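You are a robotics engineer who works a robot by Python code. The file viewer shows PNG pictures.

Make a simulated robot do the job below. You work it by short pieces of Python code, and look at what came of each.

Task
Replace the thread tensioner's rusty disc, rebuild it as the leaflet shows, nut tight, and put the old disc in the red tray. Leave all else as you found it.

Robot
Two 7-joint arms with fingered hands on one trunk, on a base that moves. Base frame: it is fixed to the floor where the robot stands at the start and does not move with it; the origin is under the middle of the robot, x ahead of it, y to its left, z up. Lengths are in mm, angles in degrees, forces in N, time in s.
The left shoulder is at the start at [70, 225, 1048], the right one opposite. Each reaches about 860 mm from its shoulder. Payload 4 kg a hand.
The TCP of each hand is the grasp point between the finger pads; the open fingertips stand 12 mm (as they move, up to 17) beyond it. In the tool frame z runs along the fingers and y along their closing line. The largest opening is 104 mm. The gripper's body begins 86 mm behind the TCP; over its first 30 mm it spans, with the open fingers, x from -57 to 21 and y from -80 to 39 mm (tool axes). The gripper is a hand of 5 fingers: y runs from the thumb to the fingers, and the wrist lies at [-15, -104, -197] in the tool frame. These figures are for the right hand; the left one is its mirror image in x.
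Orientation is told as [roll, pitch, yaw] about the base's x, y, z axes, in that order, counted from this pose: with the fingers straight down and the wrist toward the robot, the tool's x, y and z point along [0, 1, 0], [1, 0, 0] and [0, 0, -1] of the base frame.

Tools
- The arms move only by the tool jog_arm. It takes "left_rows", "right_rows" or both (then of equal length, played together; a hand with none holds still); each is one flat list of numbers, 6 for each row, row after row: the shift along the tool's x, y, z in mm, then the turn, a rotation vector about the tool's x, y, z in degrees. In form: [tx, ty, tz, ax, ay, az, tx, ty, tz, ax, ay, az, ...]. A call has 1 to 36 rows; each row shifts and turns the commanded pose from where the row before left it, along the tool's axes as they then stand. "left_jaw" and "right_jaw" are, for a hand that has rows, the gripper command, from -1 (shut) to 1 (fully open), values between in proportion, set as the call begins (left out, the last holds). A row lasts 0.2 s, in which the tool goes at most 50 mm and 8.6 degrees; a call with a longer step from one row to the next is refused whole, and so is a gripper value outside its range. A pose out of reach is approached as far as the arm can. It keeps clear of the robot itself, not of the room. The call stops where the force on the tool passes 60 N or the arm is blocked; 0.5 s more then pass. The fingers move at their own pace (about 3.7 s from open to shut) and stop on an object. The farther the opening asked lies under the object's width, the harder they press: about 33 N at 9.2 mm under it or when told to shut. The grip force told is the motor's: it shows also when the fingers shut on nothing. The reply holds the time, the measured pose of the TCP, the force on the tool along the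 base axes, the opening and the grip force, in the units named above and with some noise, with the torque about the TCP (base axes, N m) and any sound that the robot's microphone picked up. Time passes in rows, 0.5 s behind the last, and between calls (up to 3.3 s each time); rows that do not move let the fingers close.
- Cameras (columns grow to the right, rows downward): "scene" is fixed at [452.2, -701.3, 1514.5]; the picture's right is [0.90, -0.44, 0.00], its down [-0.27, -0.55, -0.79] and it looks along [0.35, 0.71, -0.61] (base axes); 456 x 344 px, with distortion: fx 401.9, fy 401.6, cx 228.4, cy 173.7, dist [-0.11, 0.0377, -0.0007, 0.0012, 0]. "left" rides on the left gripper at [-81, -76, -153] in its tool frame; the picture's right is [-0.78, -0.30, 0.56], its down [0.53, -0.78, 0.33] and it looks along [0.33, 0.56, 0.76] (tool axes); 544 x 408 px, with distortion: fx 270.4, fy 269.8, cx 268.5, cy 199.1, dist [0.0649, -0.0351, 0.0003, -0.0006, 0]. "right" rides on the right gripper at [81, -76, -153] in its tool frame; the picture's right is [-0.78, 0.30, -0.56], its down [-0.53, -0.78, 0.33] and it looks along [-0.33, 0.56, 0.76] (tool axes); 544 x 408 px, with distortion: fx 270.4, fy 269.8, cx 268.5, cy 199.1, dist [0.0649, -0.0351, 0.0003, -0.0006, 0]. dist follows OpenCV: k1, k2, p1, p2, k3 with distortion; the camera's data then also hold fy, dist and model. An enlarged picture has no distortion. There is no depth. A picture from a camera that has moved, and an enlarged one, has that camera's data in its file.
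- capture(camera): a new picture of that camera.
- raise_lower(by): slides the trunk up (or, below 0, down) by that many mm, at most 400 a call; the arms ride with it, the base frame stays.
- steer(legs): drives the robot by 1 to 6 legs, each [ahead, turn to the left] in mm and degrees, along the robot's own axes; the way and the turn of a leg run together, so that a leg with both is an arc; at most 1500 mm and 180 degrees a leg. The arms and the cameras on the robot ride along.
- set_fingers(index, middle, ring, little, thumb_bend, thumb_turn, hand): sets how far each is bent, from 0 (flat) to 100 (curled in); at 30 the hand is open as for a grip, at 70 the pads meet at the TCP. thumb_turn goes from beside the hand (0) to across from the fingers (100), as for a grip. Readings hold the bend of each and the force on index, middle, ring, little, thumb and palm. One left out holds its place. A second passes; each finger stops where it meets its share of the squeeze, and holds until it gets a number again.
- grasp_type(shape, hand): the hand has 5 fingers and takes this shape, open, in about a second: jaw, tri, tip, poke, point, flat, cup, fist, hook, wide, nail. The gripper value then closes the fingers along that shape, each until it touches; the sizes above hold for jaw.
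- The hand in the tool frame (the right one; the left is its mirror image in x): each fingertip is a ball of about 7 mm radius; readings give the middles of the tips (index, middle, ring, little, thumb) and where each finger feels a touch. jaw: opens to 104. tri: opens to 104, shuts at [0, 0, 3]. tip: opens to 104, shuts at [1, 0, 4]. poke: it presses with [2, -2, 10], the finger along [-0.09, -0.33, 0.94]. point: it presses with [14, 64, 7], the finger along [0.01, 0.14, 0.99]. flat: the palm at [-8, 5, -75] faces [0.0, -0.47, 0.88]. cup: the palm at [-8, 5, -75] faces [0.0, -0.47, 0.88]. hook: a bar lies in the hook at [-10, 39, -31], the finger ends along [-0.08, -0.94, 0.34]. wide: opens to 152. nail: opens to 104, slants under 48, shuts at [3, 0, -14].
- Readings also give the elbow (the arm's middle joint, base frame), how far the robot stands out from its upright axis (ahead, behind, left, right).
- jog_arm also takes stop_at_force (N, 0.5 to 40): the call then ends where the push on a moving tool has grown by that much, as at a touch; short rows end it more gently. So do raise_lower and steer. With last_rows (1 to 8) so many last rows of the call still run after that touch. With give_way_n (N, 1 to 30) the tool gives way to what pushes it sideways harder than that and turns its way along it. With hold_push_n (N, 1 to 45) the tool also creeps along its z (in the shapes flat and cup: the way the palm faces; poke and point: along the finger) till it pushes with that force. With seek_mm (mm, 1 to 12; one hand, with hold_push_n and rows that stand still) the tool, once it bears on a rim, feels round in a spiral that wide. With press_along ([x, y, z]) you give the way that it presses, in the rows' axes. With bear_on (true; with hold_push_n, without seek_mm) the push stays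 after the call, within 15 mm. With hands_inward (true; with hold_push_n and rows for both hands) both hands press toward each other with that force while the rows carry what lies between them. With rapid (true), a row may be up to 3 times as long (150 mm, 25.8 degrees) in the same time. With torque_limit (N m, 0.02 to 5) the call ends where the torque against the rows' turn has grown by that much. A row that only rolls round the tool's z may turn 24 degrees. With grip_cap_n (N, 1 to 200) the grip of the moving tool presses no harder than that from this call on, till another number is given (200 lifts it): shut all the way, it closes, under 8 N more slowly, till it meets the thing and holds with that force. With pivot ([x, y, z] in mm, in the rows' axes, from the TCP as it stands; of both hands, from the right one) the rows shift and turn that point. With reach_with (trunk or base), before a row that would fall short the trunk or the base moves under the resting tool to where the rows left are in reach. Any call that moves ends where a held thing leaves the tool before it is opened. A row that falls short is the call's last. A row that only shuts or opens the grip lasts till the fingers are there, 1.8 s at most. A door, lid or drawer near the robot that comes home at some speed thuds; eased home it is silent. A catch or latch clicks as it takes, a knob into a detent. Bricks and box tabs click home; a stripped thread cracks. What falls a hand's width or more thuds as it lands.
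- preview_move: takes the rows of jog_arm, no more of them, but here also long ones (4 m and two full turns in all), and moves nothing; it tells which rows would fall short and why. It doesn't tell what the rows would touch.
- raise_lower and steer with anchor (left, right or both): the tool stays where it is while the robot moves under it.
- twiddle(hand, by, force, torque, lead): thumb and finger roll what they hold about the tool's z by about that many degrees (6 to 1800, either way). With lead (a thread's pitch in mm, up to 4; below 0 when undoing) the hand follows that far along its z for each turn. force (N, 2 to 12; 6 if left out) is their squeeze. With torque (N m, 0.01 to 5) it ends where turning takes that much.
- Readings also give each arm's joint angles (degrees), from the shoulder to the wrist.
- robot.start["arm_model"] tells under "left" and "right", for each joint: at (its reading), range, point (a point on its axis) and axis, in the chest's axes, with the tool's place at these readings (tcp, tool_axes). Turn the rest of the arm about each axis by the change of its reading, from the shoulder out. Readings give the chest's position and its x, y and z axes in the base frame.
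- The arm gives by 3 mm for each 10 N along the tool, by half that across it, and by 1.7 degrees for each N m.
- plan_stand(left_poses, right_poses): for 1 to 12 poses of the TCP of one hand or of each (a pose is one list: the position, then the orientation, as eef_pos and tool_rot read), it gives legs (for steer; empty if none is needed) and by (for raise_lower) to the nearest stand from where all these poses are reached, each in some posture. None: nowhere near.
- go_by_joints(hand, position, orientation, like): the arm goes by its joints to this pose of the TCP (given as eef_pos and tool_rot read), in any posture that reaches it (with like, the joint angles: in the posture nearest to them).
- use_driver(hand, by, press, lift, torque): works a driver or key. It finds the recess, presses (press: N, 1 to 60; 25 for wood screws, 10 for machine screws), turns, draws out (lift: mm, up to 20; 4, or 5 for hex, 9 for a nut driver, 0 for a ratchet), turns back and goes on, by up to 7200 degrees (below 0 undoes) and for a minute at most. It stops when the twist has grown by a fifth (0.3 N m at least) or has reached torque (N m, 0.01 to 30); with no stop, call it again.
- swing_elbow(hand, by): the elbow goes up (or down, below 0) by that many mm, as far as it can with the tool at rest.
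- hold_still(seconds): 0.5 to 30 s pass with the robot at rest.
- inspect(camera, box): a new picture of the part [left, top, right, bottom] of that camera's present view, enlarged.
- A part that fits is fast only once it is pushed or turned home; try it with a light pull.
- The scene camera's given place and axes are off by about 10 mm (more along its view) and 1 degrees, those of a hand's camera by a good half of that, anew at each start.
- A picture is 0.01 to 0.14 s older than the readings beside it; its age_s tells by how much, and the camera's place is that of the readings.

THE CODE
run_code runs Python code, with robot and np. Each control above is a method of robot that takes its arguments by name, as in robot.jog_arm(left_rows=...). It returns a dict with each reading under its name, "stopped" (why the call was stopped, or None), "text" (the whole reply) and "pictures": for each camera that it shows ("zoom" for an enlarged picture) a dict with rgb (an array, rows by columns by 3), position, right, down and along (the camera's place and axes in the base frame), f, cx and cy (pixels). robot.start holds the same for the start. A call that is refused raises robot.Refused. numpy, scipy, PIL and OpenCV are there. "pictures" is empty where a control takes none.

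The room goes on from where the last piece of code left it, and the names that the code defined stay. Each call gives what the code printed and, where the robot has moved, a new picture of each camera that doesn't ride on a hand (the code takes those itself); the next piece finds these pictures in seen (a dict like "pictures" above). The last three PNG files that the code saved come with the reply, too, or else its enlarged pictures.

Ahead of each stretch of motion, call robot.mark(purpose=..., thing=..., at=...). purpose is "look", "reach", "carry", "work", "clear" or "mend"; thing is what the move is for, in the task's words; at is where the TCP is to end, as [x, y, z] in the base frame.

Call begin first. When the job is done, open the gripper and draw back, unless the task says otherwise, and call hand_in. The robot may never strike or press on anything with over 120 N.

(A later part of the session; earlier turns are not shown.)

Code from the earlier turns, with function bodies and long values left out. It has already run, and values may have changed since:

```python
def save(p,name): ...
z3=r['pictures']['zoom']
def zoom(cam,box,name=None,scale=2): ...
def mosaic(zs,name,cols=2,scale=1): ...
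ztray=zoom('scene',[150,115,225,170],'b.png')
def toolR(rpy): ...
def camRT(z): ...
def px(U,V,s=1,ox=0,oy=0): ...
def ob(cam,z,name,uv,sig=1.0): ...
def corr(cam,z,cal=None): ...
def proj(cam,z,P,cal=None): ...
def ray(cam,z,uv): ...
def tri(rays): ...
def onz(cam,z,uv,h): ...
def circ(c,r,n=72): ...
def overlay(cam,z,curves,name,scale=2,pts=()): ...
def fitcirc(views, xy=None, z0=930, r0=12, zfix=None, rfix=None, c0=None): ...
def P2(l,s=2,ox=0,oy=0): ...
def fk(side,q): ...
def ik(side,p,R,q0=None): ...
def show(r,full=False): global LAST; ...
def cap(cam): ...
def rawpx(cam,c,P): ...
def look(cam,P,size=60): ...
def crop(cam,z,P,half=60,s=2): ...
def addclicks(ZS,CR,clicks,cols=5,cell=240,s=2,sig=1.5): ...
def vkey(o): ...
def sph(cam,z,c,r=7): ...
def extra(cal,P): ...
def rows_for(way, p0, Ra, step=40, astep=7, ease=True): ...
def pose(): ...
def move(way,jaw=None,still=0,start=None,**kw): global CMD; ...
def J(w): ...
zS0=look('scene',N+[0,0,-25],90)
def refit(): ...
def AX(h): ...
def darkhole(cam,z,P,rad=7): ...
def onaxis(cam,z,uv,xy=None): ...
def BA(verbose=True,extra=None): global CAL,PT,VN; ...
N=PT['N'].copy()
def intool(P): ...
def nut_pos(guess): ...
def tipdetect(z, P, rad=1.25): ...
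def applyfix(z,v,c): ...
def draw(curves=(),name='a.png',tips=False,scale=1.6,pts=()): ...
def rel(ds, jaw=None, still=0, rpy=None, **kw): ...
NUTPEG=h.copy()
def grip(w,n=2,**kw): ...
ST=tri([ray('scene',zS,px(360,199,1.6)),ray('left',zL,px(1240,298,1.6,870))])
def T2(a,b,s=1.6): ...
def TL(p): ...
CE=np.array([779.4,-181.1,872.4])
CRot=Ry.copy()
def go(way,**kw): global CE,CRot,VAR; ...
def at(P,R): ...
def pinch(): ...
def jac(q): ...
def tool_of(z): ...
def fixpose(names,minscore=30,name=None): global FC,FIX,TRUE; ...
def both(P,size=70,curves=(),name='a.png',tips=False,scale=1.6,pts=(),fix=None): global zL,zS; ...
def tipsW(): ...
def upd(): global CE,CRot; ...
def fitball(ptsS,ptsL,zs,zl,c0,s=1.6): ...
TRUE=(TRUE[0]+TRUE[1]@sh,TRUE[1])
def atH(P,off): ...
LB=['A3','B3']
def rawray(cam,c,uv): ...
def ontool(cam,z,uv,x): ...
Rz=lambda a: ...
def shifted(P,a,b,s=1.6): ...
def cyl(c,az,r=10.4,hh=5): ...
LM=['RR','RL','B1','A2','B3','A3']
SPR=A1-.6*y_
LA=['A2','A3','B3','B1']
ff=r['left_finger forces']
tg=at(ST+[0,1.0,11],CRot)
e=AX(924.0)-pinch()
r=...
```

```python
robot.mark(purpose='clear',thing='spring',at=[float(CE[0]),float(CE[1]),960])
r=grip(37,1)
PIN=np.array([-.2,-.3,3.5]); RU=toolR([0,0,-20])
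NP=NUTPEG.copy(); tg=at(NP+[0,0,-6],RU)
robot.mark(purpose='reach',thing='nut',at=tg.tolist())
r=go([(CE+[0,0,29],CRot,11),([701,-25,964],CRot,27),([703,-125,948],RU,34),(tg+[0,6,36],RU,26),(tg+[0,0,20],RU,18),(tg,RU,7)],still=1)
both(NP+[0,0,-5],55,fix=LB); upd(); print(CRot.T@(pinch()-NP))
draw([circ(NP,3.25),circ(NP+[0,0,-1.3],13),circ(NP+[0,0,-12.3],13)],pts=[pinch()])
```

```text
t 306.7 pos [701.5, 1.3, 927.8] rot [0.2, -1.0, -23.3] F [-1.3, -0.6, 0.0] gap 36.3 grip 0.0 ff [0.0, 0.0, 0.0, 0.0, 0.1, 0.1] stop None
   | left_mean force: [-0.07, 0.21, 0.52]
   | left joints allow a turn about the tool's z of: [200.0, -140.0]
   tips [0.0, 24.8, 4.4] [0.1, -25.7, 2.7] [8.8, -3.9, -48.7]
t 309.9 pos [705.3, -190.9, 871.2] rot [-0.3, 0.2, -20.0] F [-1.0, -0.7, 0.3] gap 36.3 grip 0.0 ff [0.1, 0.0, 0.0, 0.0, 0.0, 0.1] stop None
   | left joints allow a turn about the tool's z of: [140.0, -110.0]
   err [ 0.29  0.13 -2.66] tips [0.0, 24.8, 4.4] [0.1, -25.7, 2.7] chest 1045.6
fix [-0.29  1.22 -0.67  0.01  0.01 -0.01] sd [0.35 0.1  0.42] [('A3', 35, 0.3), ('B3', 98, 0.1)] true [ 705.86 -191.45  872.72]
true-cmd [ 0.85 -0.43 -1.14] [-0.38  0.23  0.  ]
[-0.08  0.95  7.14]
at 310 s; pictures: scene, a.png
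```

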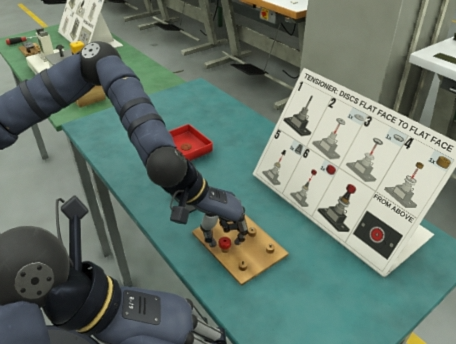

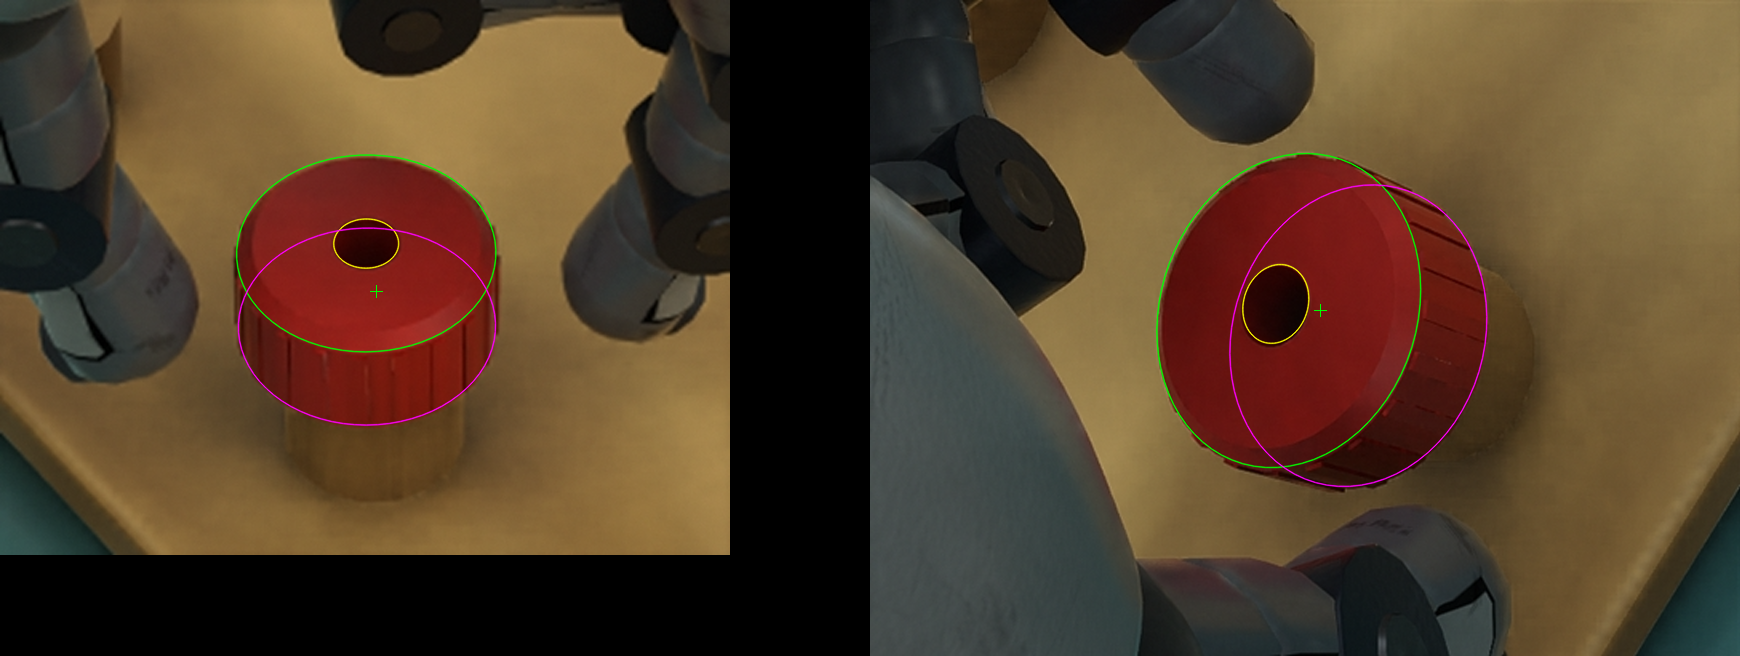

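```python
r=grip(0,1,grip_cap_n=8)
both(NP+[0,0,-5],55,fix=LB); upd(); h=nut_pos(NP); offK=TRUE[1].T@(h-TRUE[0]); print(h-NP,offK)
draw([circ(h,3.25),circ(h+[0,0,-1.3],13),circ(h+[0,0,-12.3],13)],name='b.png')
assert 18<r['left_finger_gap']<25
robot.mark(purpose='carry',thing='nut',at=atH(AX(955.5),offK).tolist())
r=go([(CE+[0,0,11],CRot,4)],stop_at_force=4)
assert r['stopped'] is None and r['left_finger forces'][0]>5
tg=atH(ST+[0,0,20.6],offK)
r=go([(CE+[0,4,20],CRot,11),([703,-110,955],CRot,26),(tg+[0,-26,10],CRot,24),(tg+[0,0,9],CRot,13),(tg,CRot,4.6)])
LM=['RR','RL','B1','A1','A2','B3']
both(AX(956),55,fix=LM); upd(); h=nut_pos(TRUE[0]+TRUE[1]@offK); offK=TRUE[1].T@(h-TRUE[0]); print(h-ST,offK)
draw([circ(h,3.25),circ(h+[0,0,-1.3],13),circ(h+[0,0,-12.3],13),circ(ST,1.8)])
```

```text
t 311.4 pos [705.2, -190.8, 871.5] rot [-0.3, 0.1, -20.0] F [0.1, -0.2, 0.7] gap 23.5 grip 7.9 ff [6.4, 0.0, 0.0, 0.0, 6.4, 0.0] stop None
   | left_mean force: [0.06, -0.09, -0.03]
   | left_touch: [[-0.3, 11.5, 3.0], -, -, -, [-0.3, -14.0, 3.0]]
   | left joints allow a turn about the tool's z of: [140.0, -110.0]
   tips [-0.3, 17.2, 2.8] [0.4, -18.9, 3.4] [9.5, -3.3, -52.9]
fix [-0.33  1.22 -0.6   0.01  0.01 -0.  ] sd [0.35 0.1  0.41] [('A3', 41, 0.2), ('B3', 95, 0.0)] true [ 705.76 -191.31  873.12]
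true-cmd [-0.1   0.14  0.4 ] [-0.   -0.02  0.03]
[ 0.59  0.15 -0.07] [ 0.13 -0.6  -3.16]
t 312.5 pos [705.3, -190.6, 884.0] rot [-0.3, 0.1, -20.0] F [0.7, 0.0, -0.1] gap 23.3 grip 8.0 ff [6.4, 0.0, 0.1, 0.0, 6.4, 0.1] stop None
   | left_touch: [[-0.5, 12.2, 4.2], -, -, -, [0.1, -14.0, 2.3]]
   | left joints allow a turn about the tool's z of: [140.0, -110.0]
   err [-0.46  0.71 -0.12] tips [-0.4, 17.4, 4.0] [0.4, -18.9, 3.4] chest 1045.6
t 315.8 pos [700.0, 0.2, 962.2] rot [-0.3, 0.2, -20.0] F [-0.4, 0.7, -0.3] gap 24.4 grip 7.7 ff [6.8, 0.0, 0.1, 0.0, 6.7, 0.0] stop None
   | left_touch: [[-1.0, 11.7, 2.7], -, -, -, [-0.1, -13.5, 2.2]]
   | left joints allow a turn about the tool's z of: [200.0, -140.0]
   err [-0.67 -0.34  0.4 ] tips [-1.2, 16.8, 3.3] [0.9, -18.9, 2.8] chest 1045.4
fix [ 0.27  0.34  0.55  0.02  0.01 -0.04] sd [0.19 0.14 0.26] [('RR', 105, 0.5), ('RL', 105, 1.1), ('B1', 119, 0.3), ('A1', 104, 0.2), ('A2', 101, 0.4), ('B3', 85, 0.2)] true [699.53  -0.08 963.27]
true-cmd [-1.14 -0.62  1.46] [0.06 0.02 0.03]
[-1.22 -0.67 22.81] [ 0.05 -0.67 -3.91]
at 316 s; pictures: scene, b.png, a.png
```

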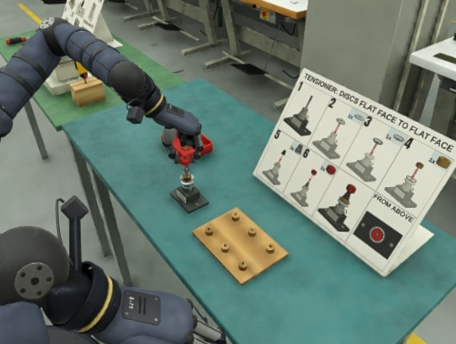

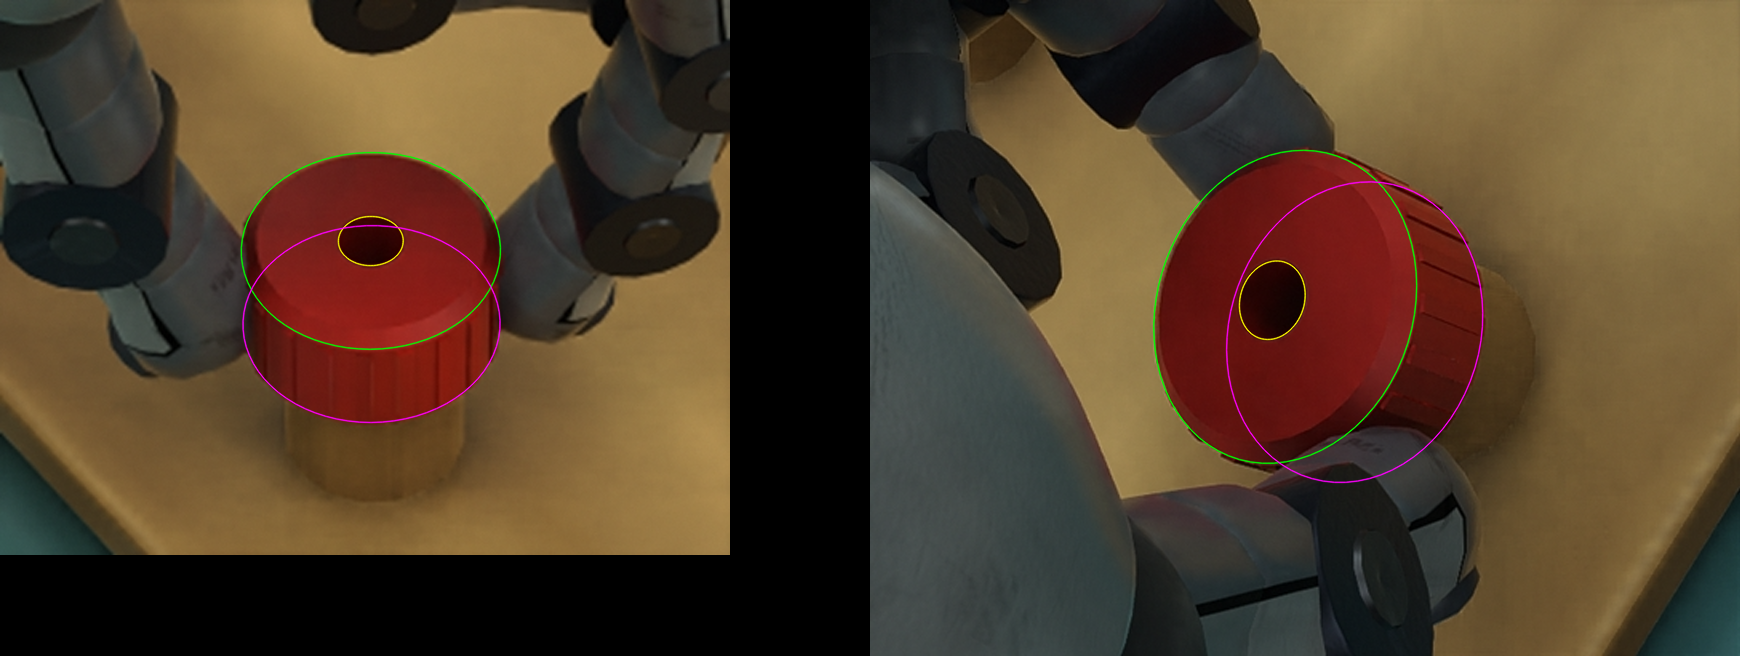

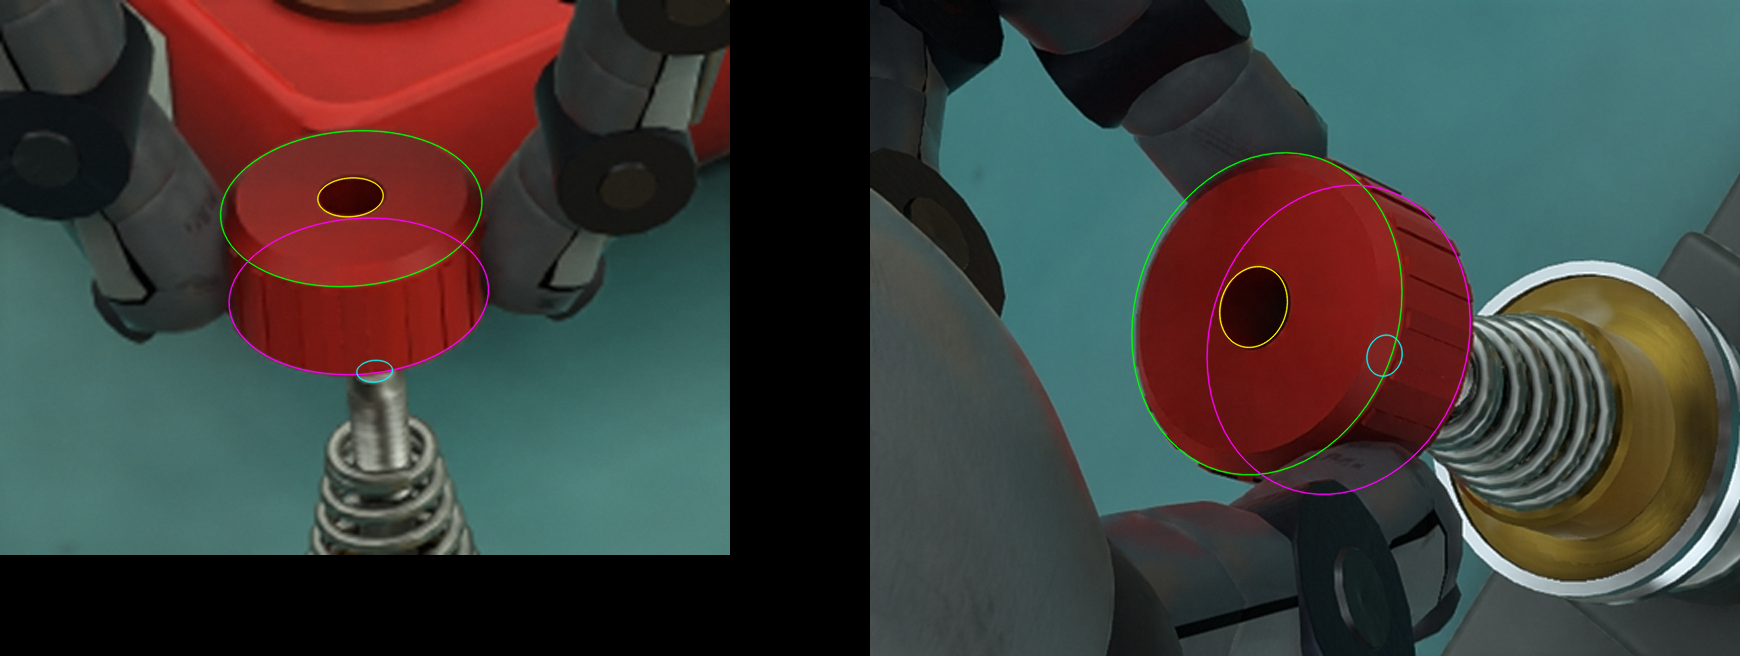

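```python
e=ST+[0,0,17.8]-h
r=go([(CE+[e[0]*.85,e[1]*.7,-2.2],CRot,3),(CE+[e[0]*.85,e[1]*.7,e[2]],CRot,3)])
both(AX(955),55,fix=LM); upd(); h=nut_pos(TRUE[0]+TRUE[1]@offK); print(h-ST)
e=AX(953.5)-h
assert np.linalg.norm(e[:2])<1.3
r=go([(CE+[e[0]*.8,e[1]*.7,-1],CRot,1.6),(CE+[e[0]*.8,e[1]*.7,e[2]],CRot,1.3)],stop_at_force=3)
both(AX(948),55,fix=LM); upd(); h=nut_pos(TRUE[0]+TRUE[1]@offK); print(h,h-ST,TRUE[1].T@(h-TRUE[0]))
draw([circ(h,3.25),circ(h+[0,0,-1.3],13),circ(h+[0,0,-12.3],13)])
```

```text
t 316.7 pos [701.0, 0.7, 958.1] rot [-0.3, 0.1, -20.0] F [-0.5, -0.5, -0.2] gap 24.4 grip 7.5 ff [6.8, 0.0, 0.0, 0.1, 6.8, 0.0] stop None
   | left_touch: [[-0.8, 12.0, 2.5], -, -, -, [-0.7, -14.2, 2.0]]
   | left joints allow a turn about the tool's z of: [200.0, -140.0]
   err [ 0.43  0.31 -0.16] tips [-1.2, 16.8, 3.3] [0.9, -18.9, 2.8] chest 1045.4
fix [-0.44  0.31  0.28 -0.    0.03  0.  ] sd [0.19 0.14 0.26] [('RR', 100, 0.5), ('RL', 105, 1.1), ('B1', 120, 0.3), ('A1', 96, 0.3), ('A2', 98, 0.9), ('B3', 81, 0.4)] true [700.76   0.52 958.42]
true-cmd [0.19 0.12 0.17] [ 0.   -0.15 -0.04]
[ 0.08 -0.   17.62]
t 318.4 pos [700.2, 1.3, 951.1] rot [-0.3, 0.1, -20.0] F [1.7, 0.8, 2.6] gap 23.9 grip 8.1 ff [7.0, 0.0, 0.0, 0.0, 6.9, 0.0] stop None
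   | left_touch: [[-0.6, 11.8, 3.0], -, -, -, [0.1, -13.9, 2.8]]
   | left joints allow a turn about the tool's z of: [200.0, -140.0]
   err [-0.5   0.78  1.16] tips [-1.2, 16.8, 3.3] [-0.1, -19.3, 2.6] chest 1045.5
fix [-1.36  1.73 -0.44  0.02  0.02 -0.01] sd [0.19 0.13 0.26] [('RR', 112, 0.4), ('RL', 108, 0.8), ('B1', 115, 0.3), ('A1', 104, 0.1), ('A2', 100, 0.2), ('B3', 83, 0.1)] true [700.8    0.39 951.62]
true-cmd [ 0.1  -0.13  1.68] [0.05 0.1  0.03]
[700.2    0.75 955.31] [ 0.04 -0.15 10.94] [ 0.11 -0.69 -3.68]
at 318 s; pictures: scene, a.png
```

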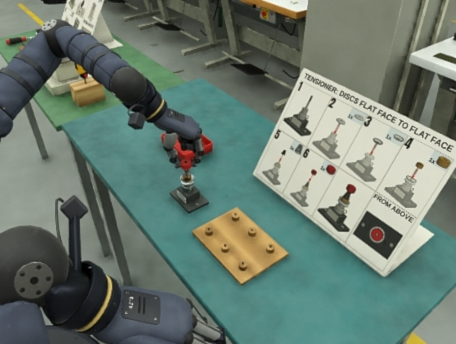

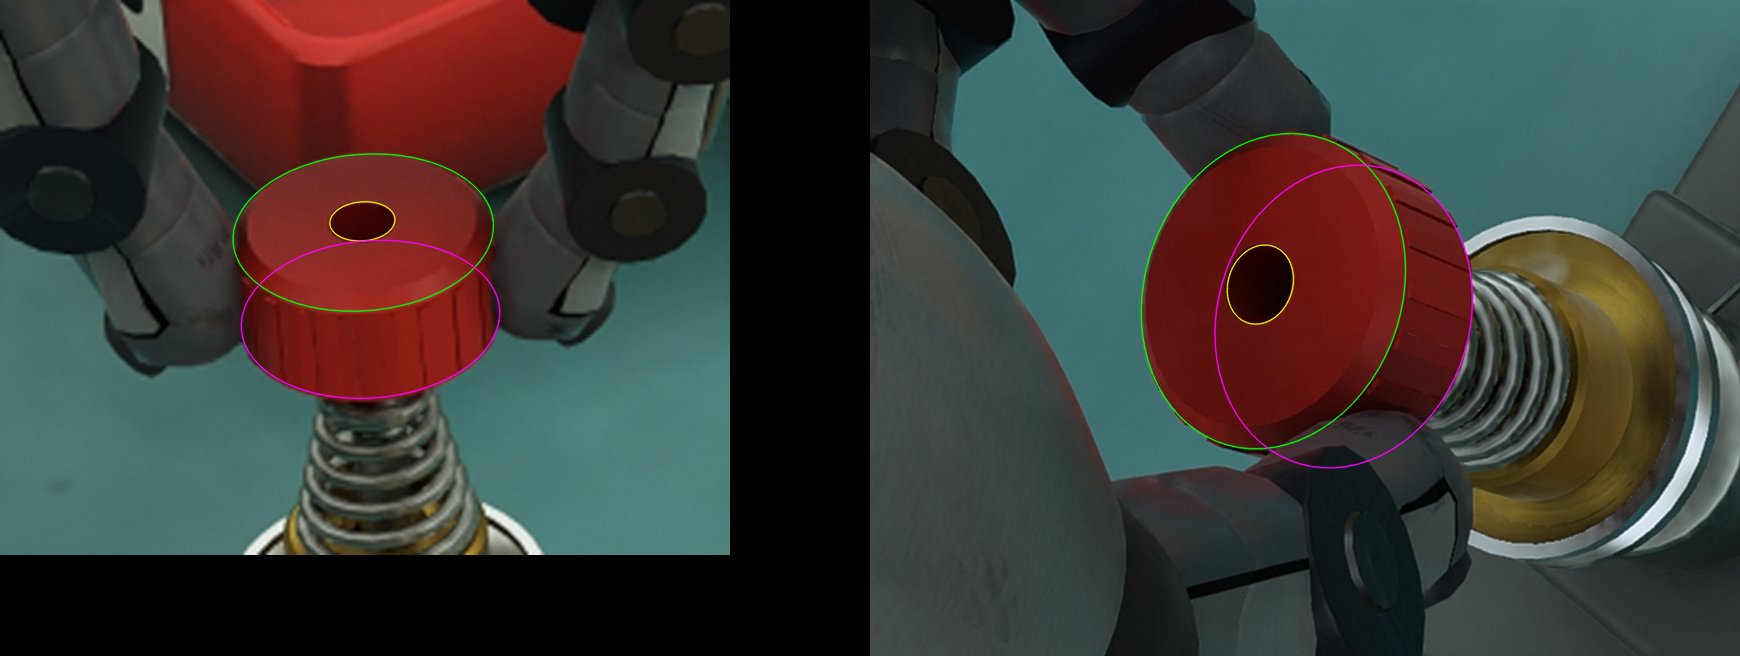

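```python
H0=onaxis('scene',zS0,darkhole('scene',zS0,N))[2]
def nut_h(g):
    v=[]
    for i in range(3):
        z=look('scene',AX(g)+[0,0,-10-7*i],70+5*i); v.append(onaxis('scene',z,darkhole('scene',z,AX(g),6)))
    print('nut top',np.array(v)[:,2],'orig',round(H0,2),np.mean(v,0)[:2]); return np.mean(v,0)[2]
nut_h(955.3)
robot.mark(purpose='work',thing='nut',at=(CE+[0,0,-4.1]).tolist())
r=show(robot.twiddle(hand='left',by=1700,force=8,lead=1.0,torque=0.12))
print(r['left_moment'])
both(AX(945),60); nut_h(953)
```

```text
nut top [955.14 955.17 955.29] orig 951.17 [700.22   0.87]
t 377.7 pos [701.3, 0.2, 948.7] rot [-0.3, 0.1, -20.0] F [-0.2, 0.0, -0.2] gap 29.8 grip 0.2 ff [0.0, 0.1, 0.0, 0.0, 0.0, 0.0] stop None
   | fingers rolled: 1184.0
   | strokes: 30
[-0.03, 0.0, 0.0]
nut top [951.07 951.13 951.11] orig 951.17 [700.25   0.86]
at 378 s; pictures: scene, a.png
```

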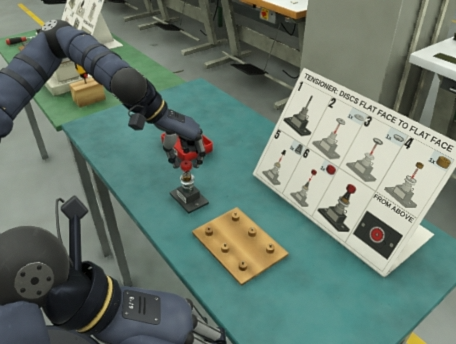

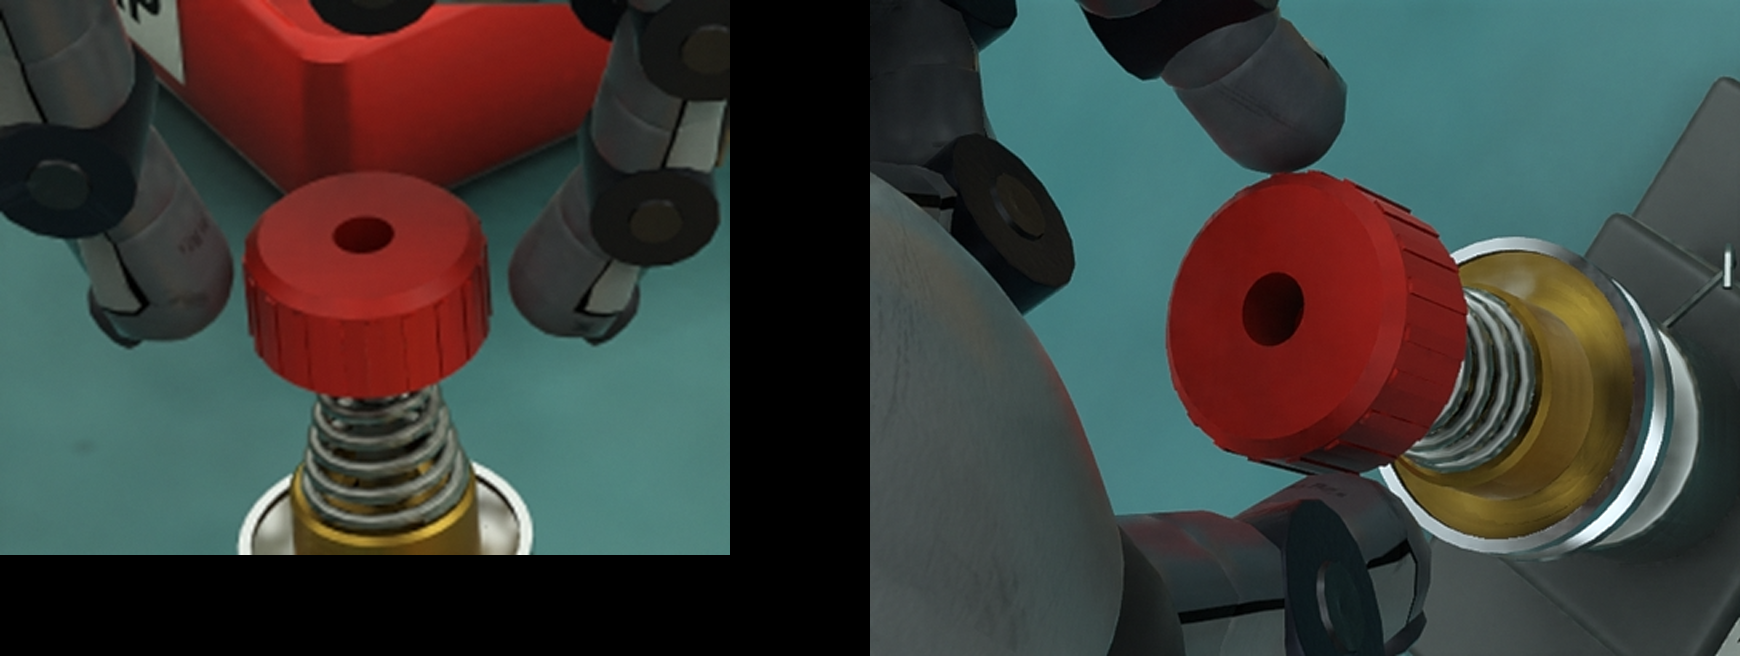

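```python
zL_before=zL
r=show(robot.twiddle(hand='left',by=240,force=10,lead=1.0,torque=0.15))
print(r['left_moment'])
both(AX(945),60); nut_h(951)
```

```text
t 407.8 pos [703.4, 1.5, 951.2] rot [-0.3, 0.2, -72.4] F [0.4, 0.0, -0.4] gap 31.1 grip 0.1 ff [0.0, 0.0, 0.0, 0.0, 0.0, 0.0] stop the twist at the wrist rose to the torque asked for
   | left_mean force: [1.15, 0.4, 0.2]
   | fingers rolled: 198.0
   | strokes: 8
[-0.02, -0.03, -0.02]
nut top [951.13 951.07 951.09] orig 951.17 [700.18   0.88]
at 408 s; pictures: scene, a.png
```

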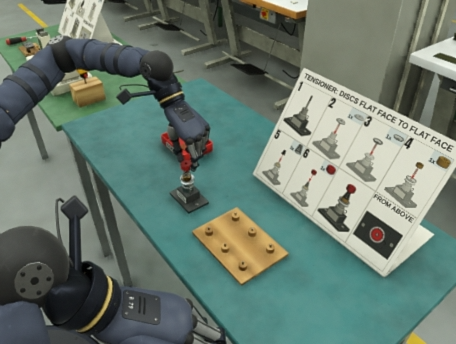

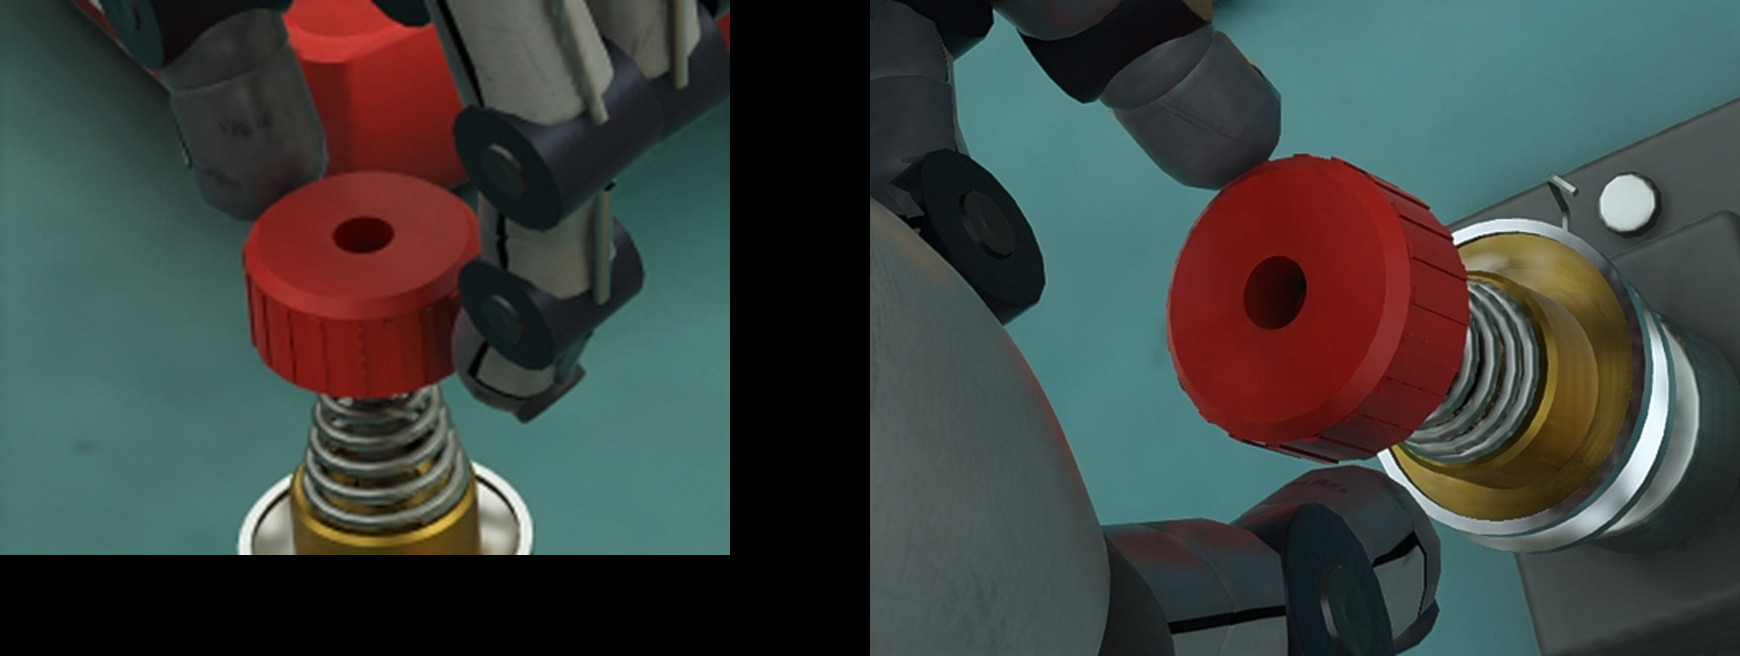

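```python
CE,CRot=pose()
robot.mark(purpose='clear',thing='nut',at=[625,60,1060])
r=go([(CE+[0,0,4],CRot,4),(CE+[0,0,32],CRot,14),([625,60,1060],toolR([0,0,-35]),22)],jaw=1.0,still=3)
zA=look('scene',N+[0,0,-25],90); zB=look('left',AX(915),110)
mosaic([overlay('scene',zS0,[],None,1.7),overlay('scene',zA,[],None,1.7)],'a.png')
zC=zoom('scene',[150,115,300,290]); mosaic([overlay('scene',zC,[],None,1.7),overlay('left',zB,[],None,1.5)],'b.png')
zt2=zoom('scene',[150,115,225,170]); z32=zoom('scene',[185,200,295,290]); mosaic([ztray,zt2,z3,z32],'c.png',scale=1.3)
nut_h(951)
```

```text
t 410.3 pos [624.4, 59.5, 1062.7] rot [-0.1, -0.2, -35.3] F [-0.7, -0.2, 0.0] gap 102.5 grip 0.2 ff [0.1, 0.0, 0.0, 0.0, 0.0, 0.0] stop None
   | left_mean force: [-0.11, 0.15, 0.23]
   | left joints allow a turn about the tool's z of: [160.0, -150.0]
   err [-0.6 -0.5  2.7] tips [0.0, 57.0, 2.8] [-0.4, -58.9, 1.0] chest 1044.0
nut top [951.12 951.07 951.08] orig 951.17 [700.2    0.88]
at 410 s; pictures: scene, a.png, b.png, c.png
```

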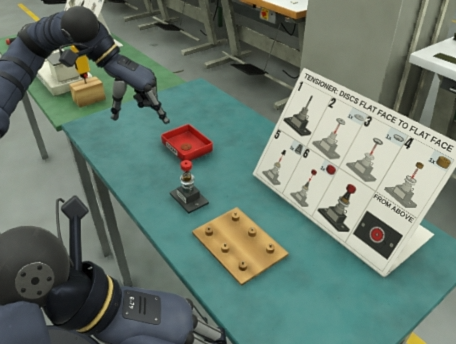

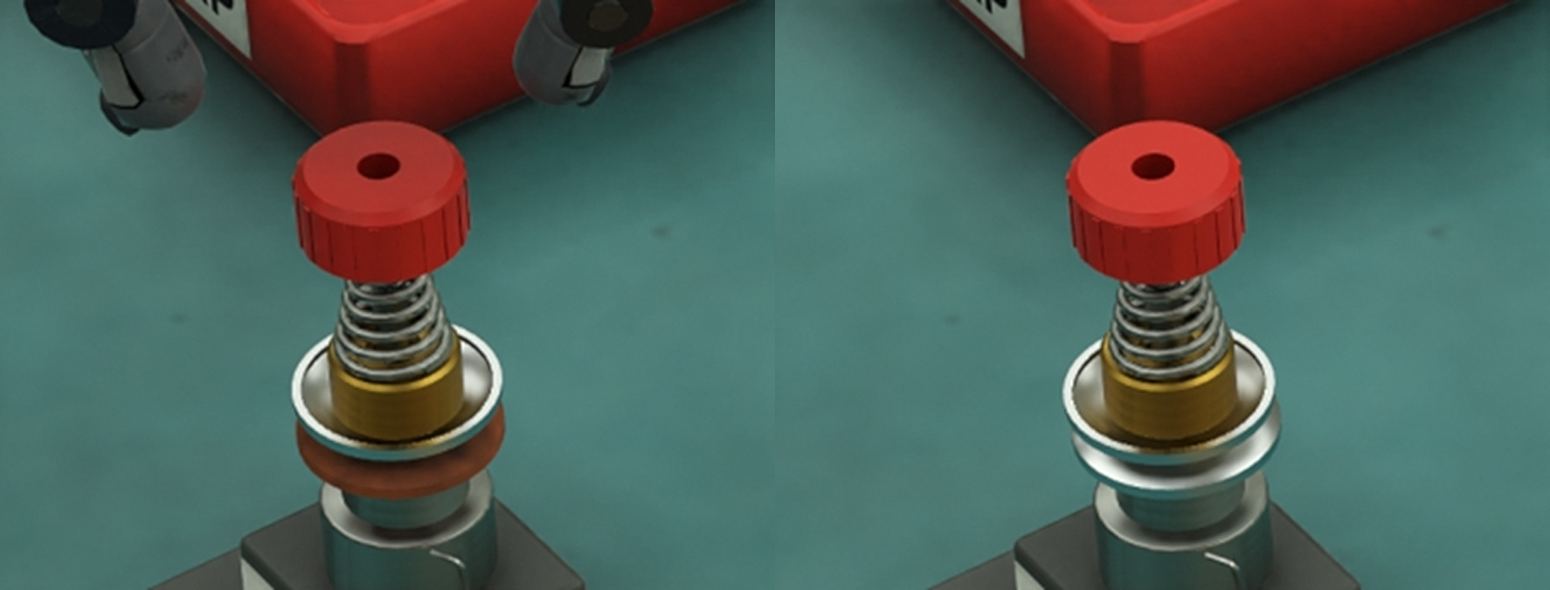

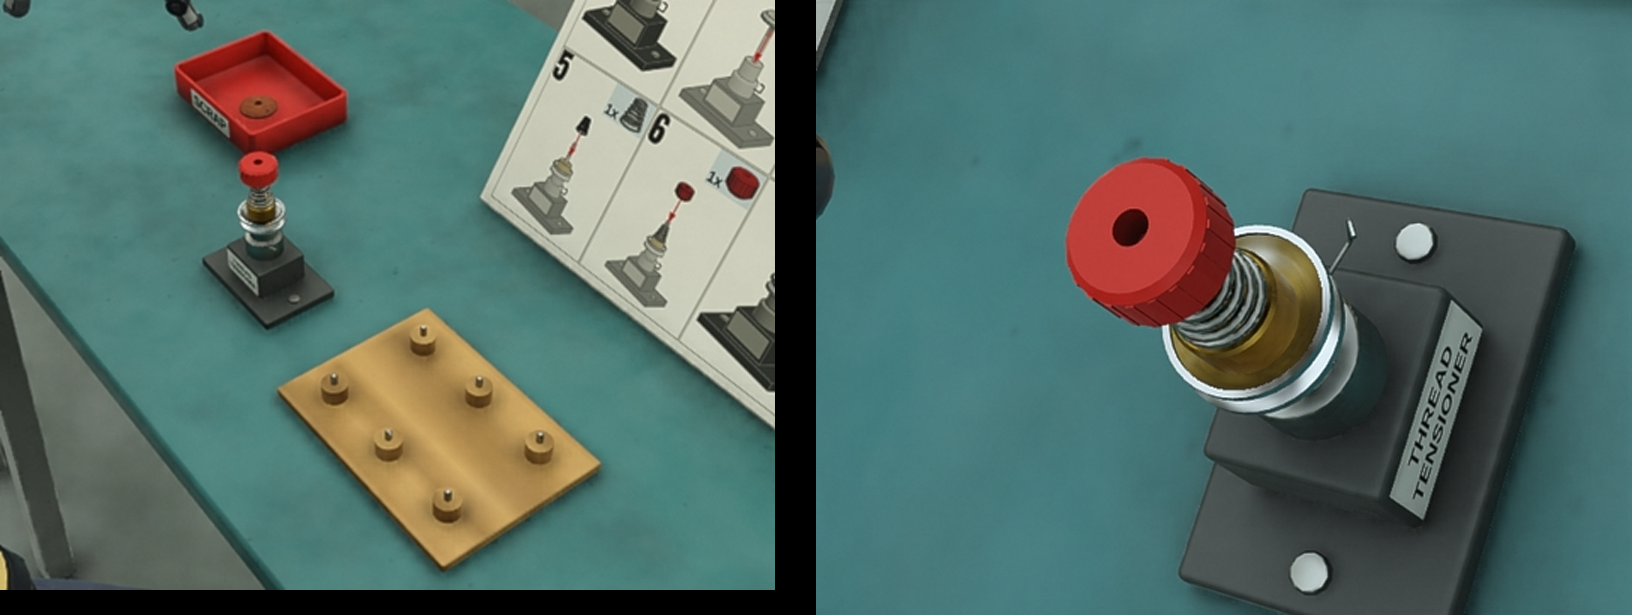

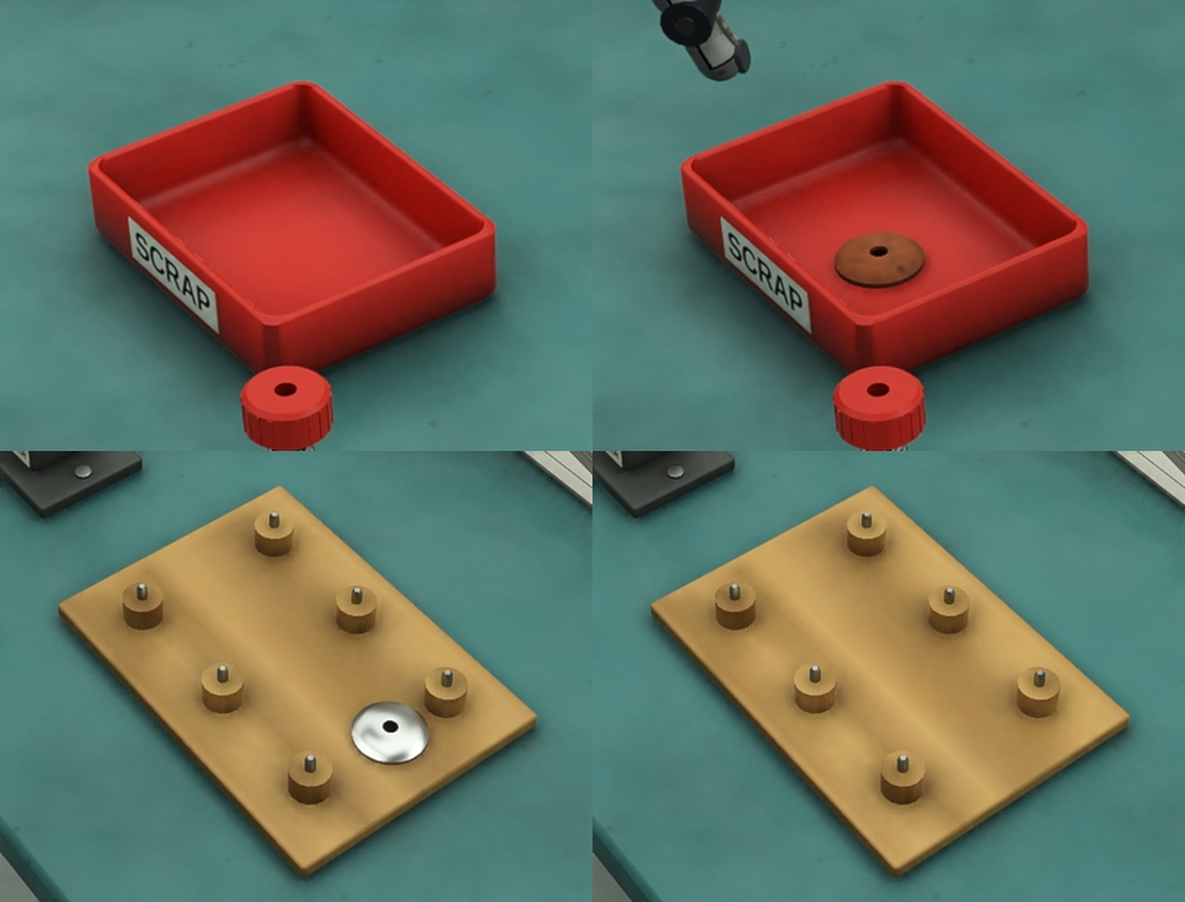

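Request:
hand_in()

```text
Handed in.
```

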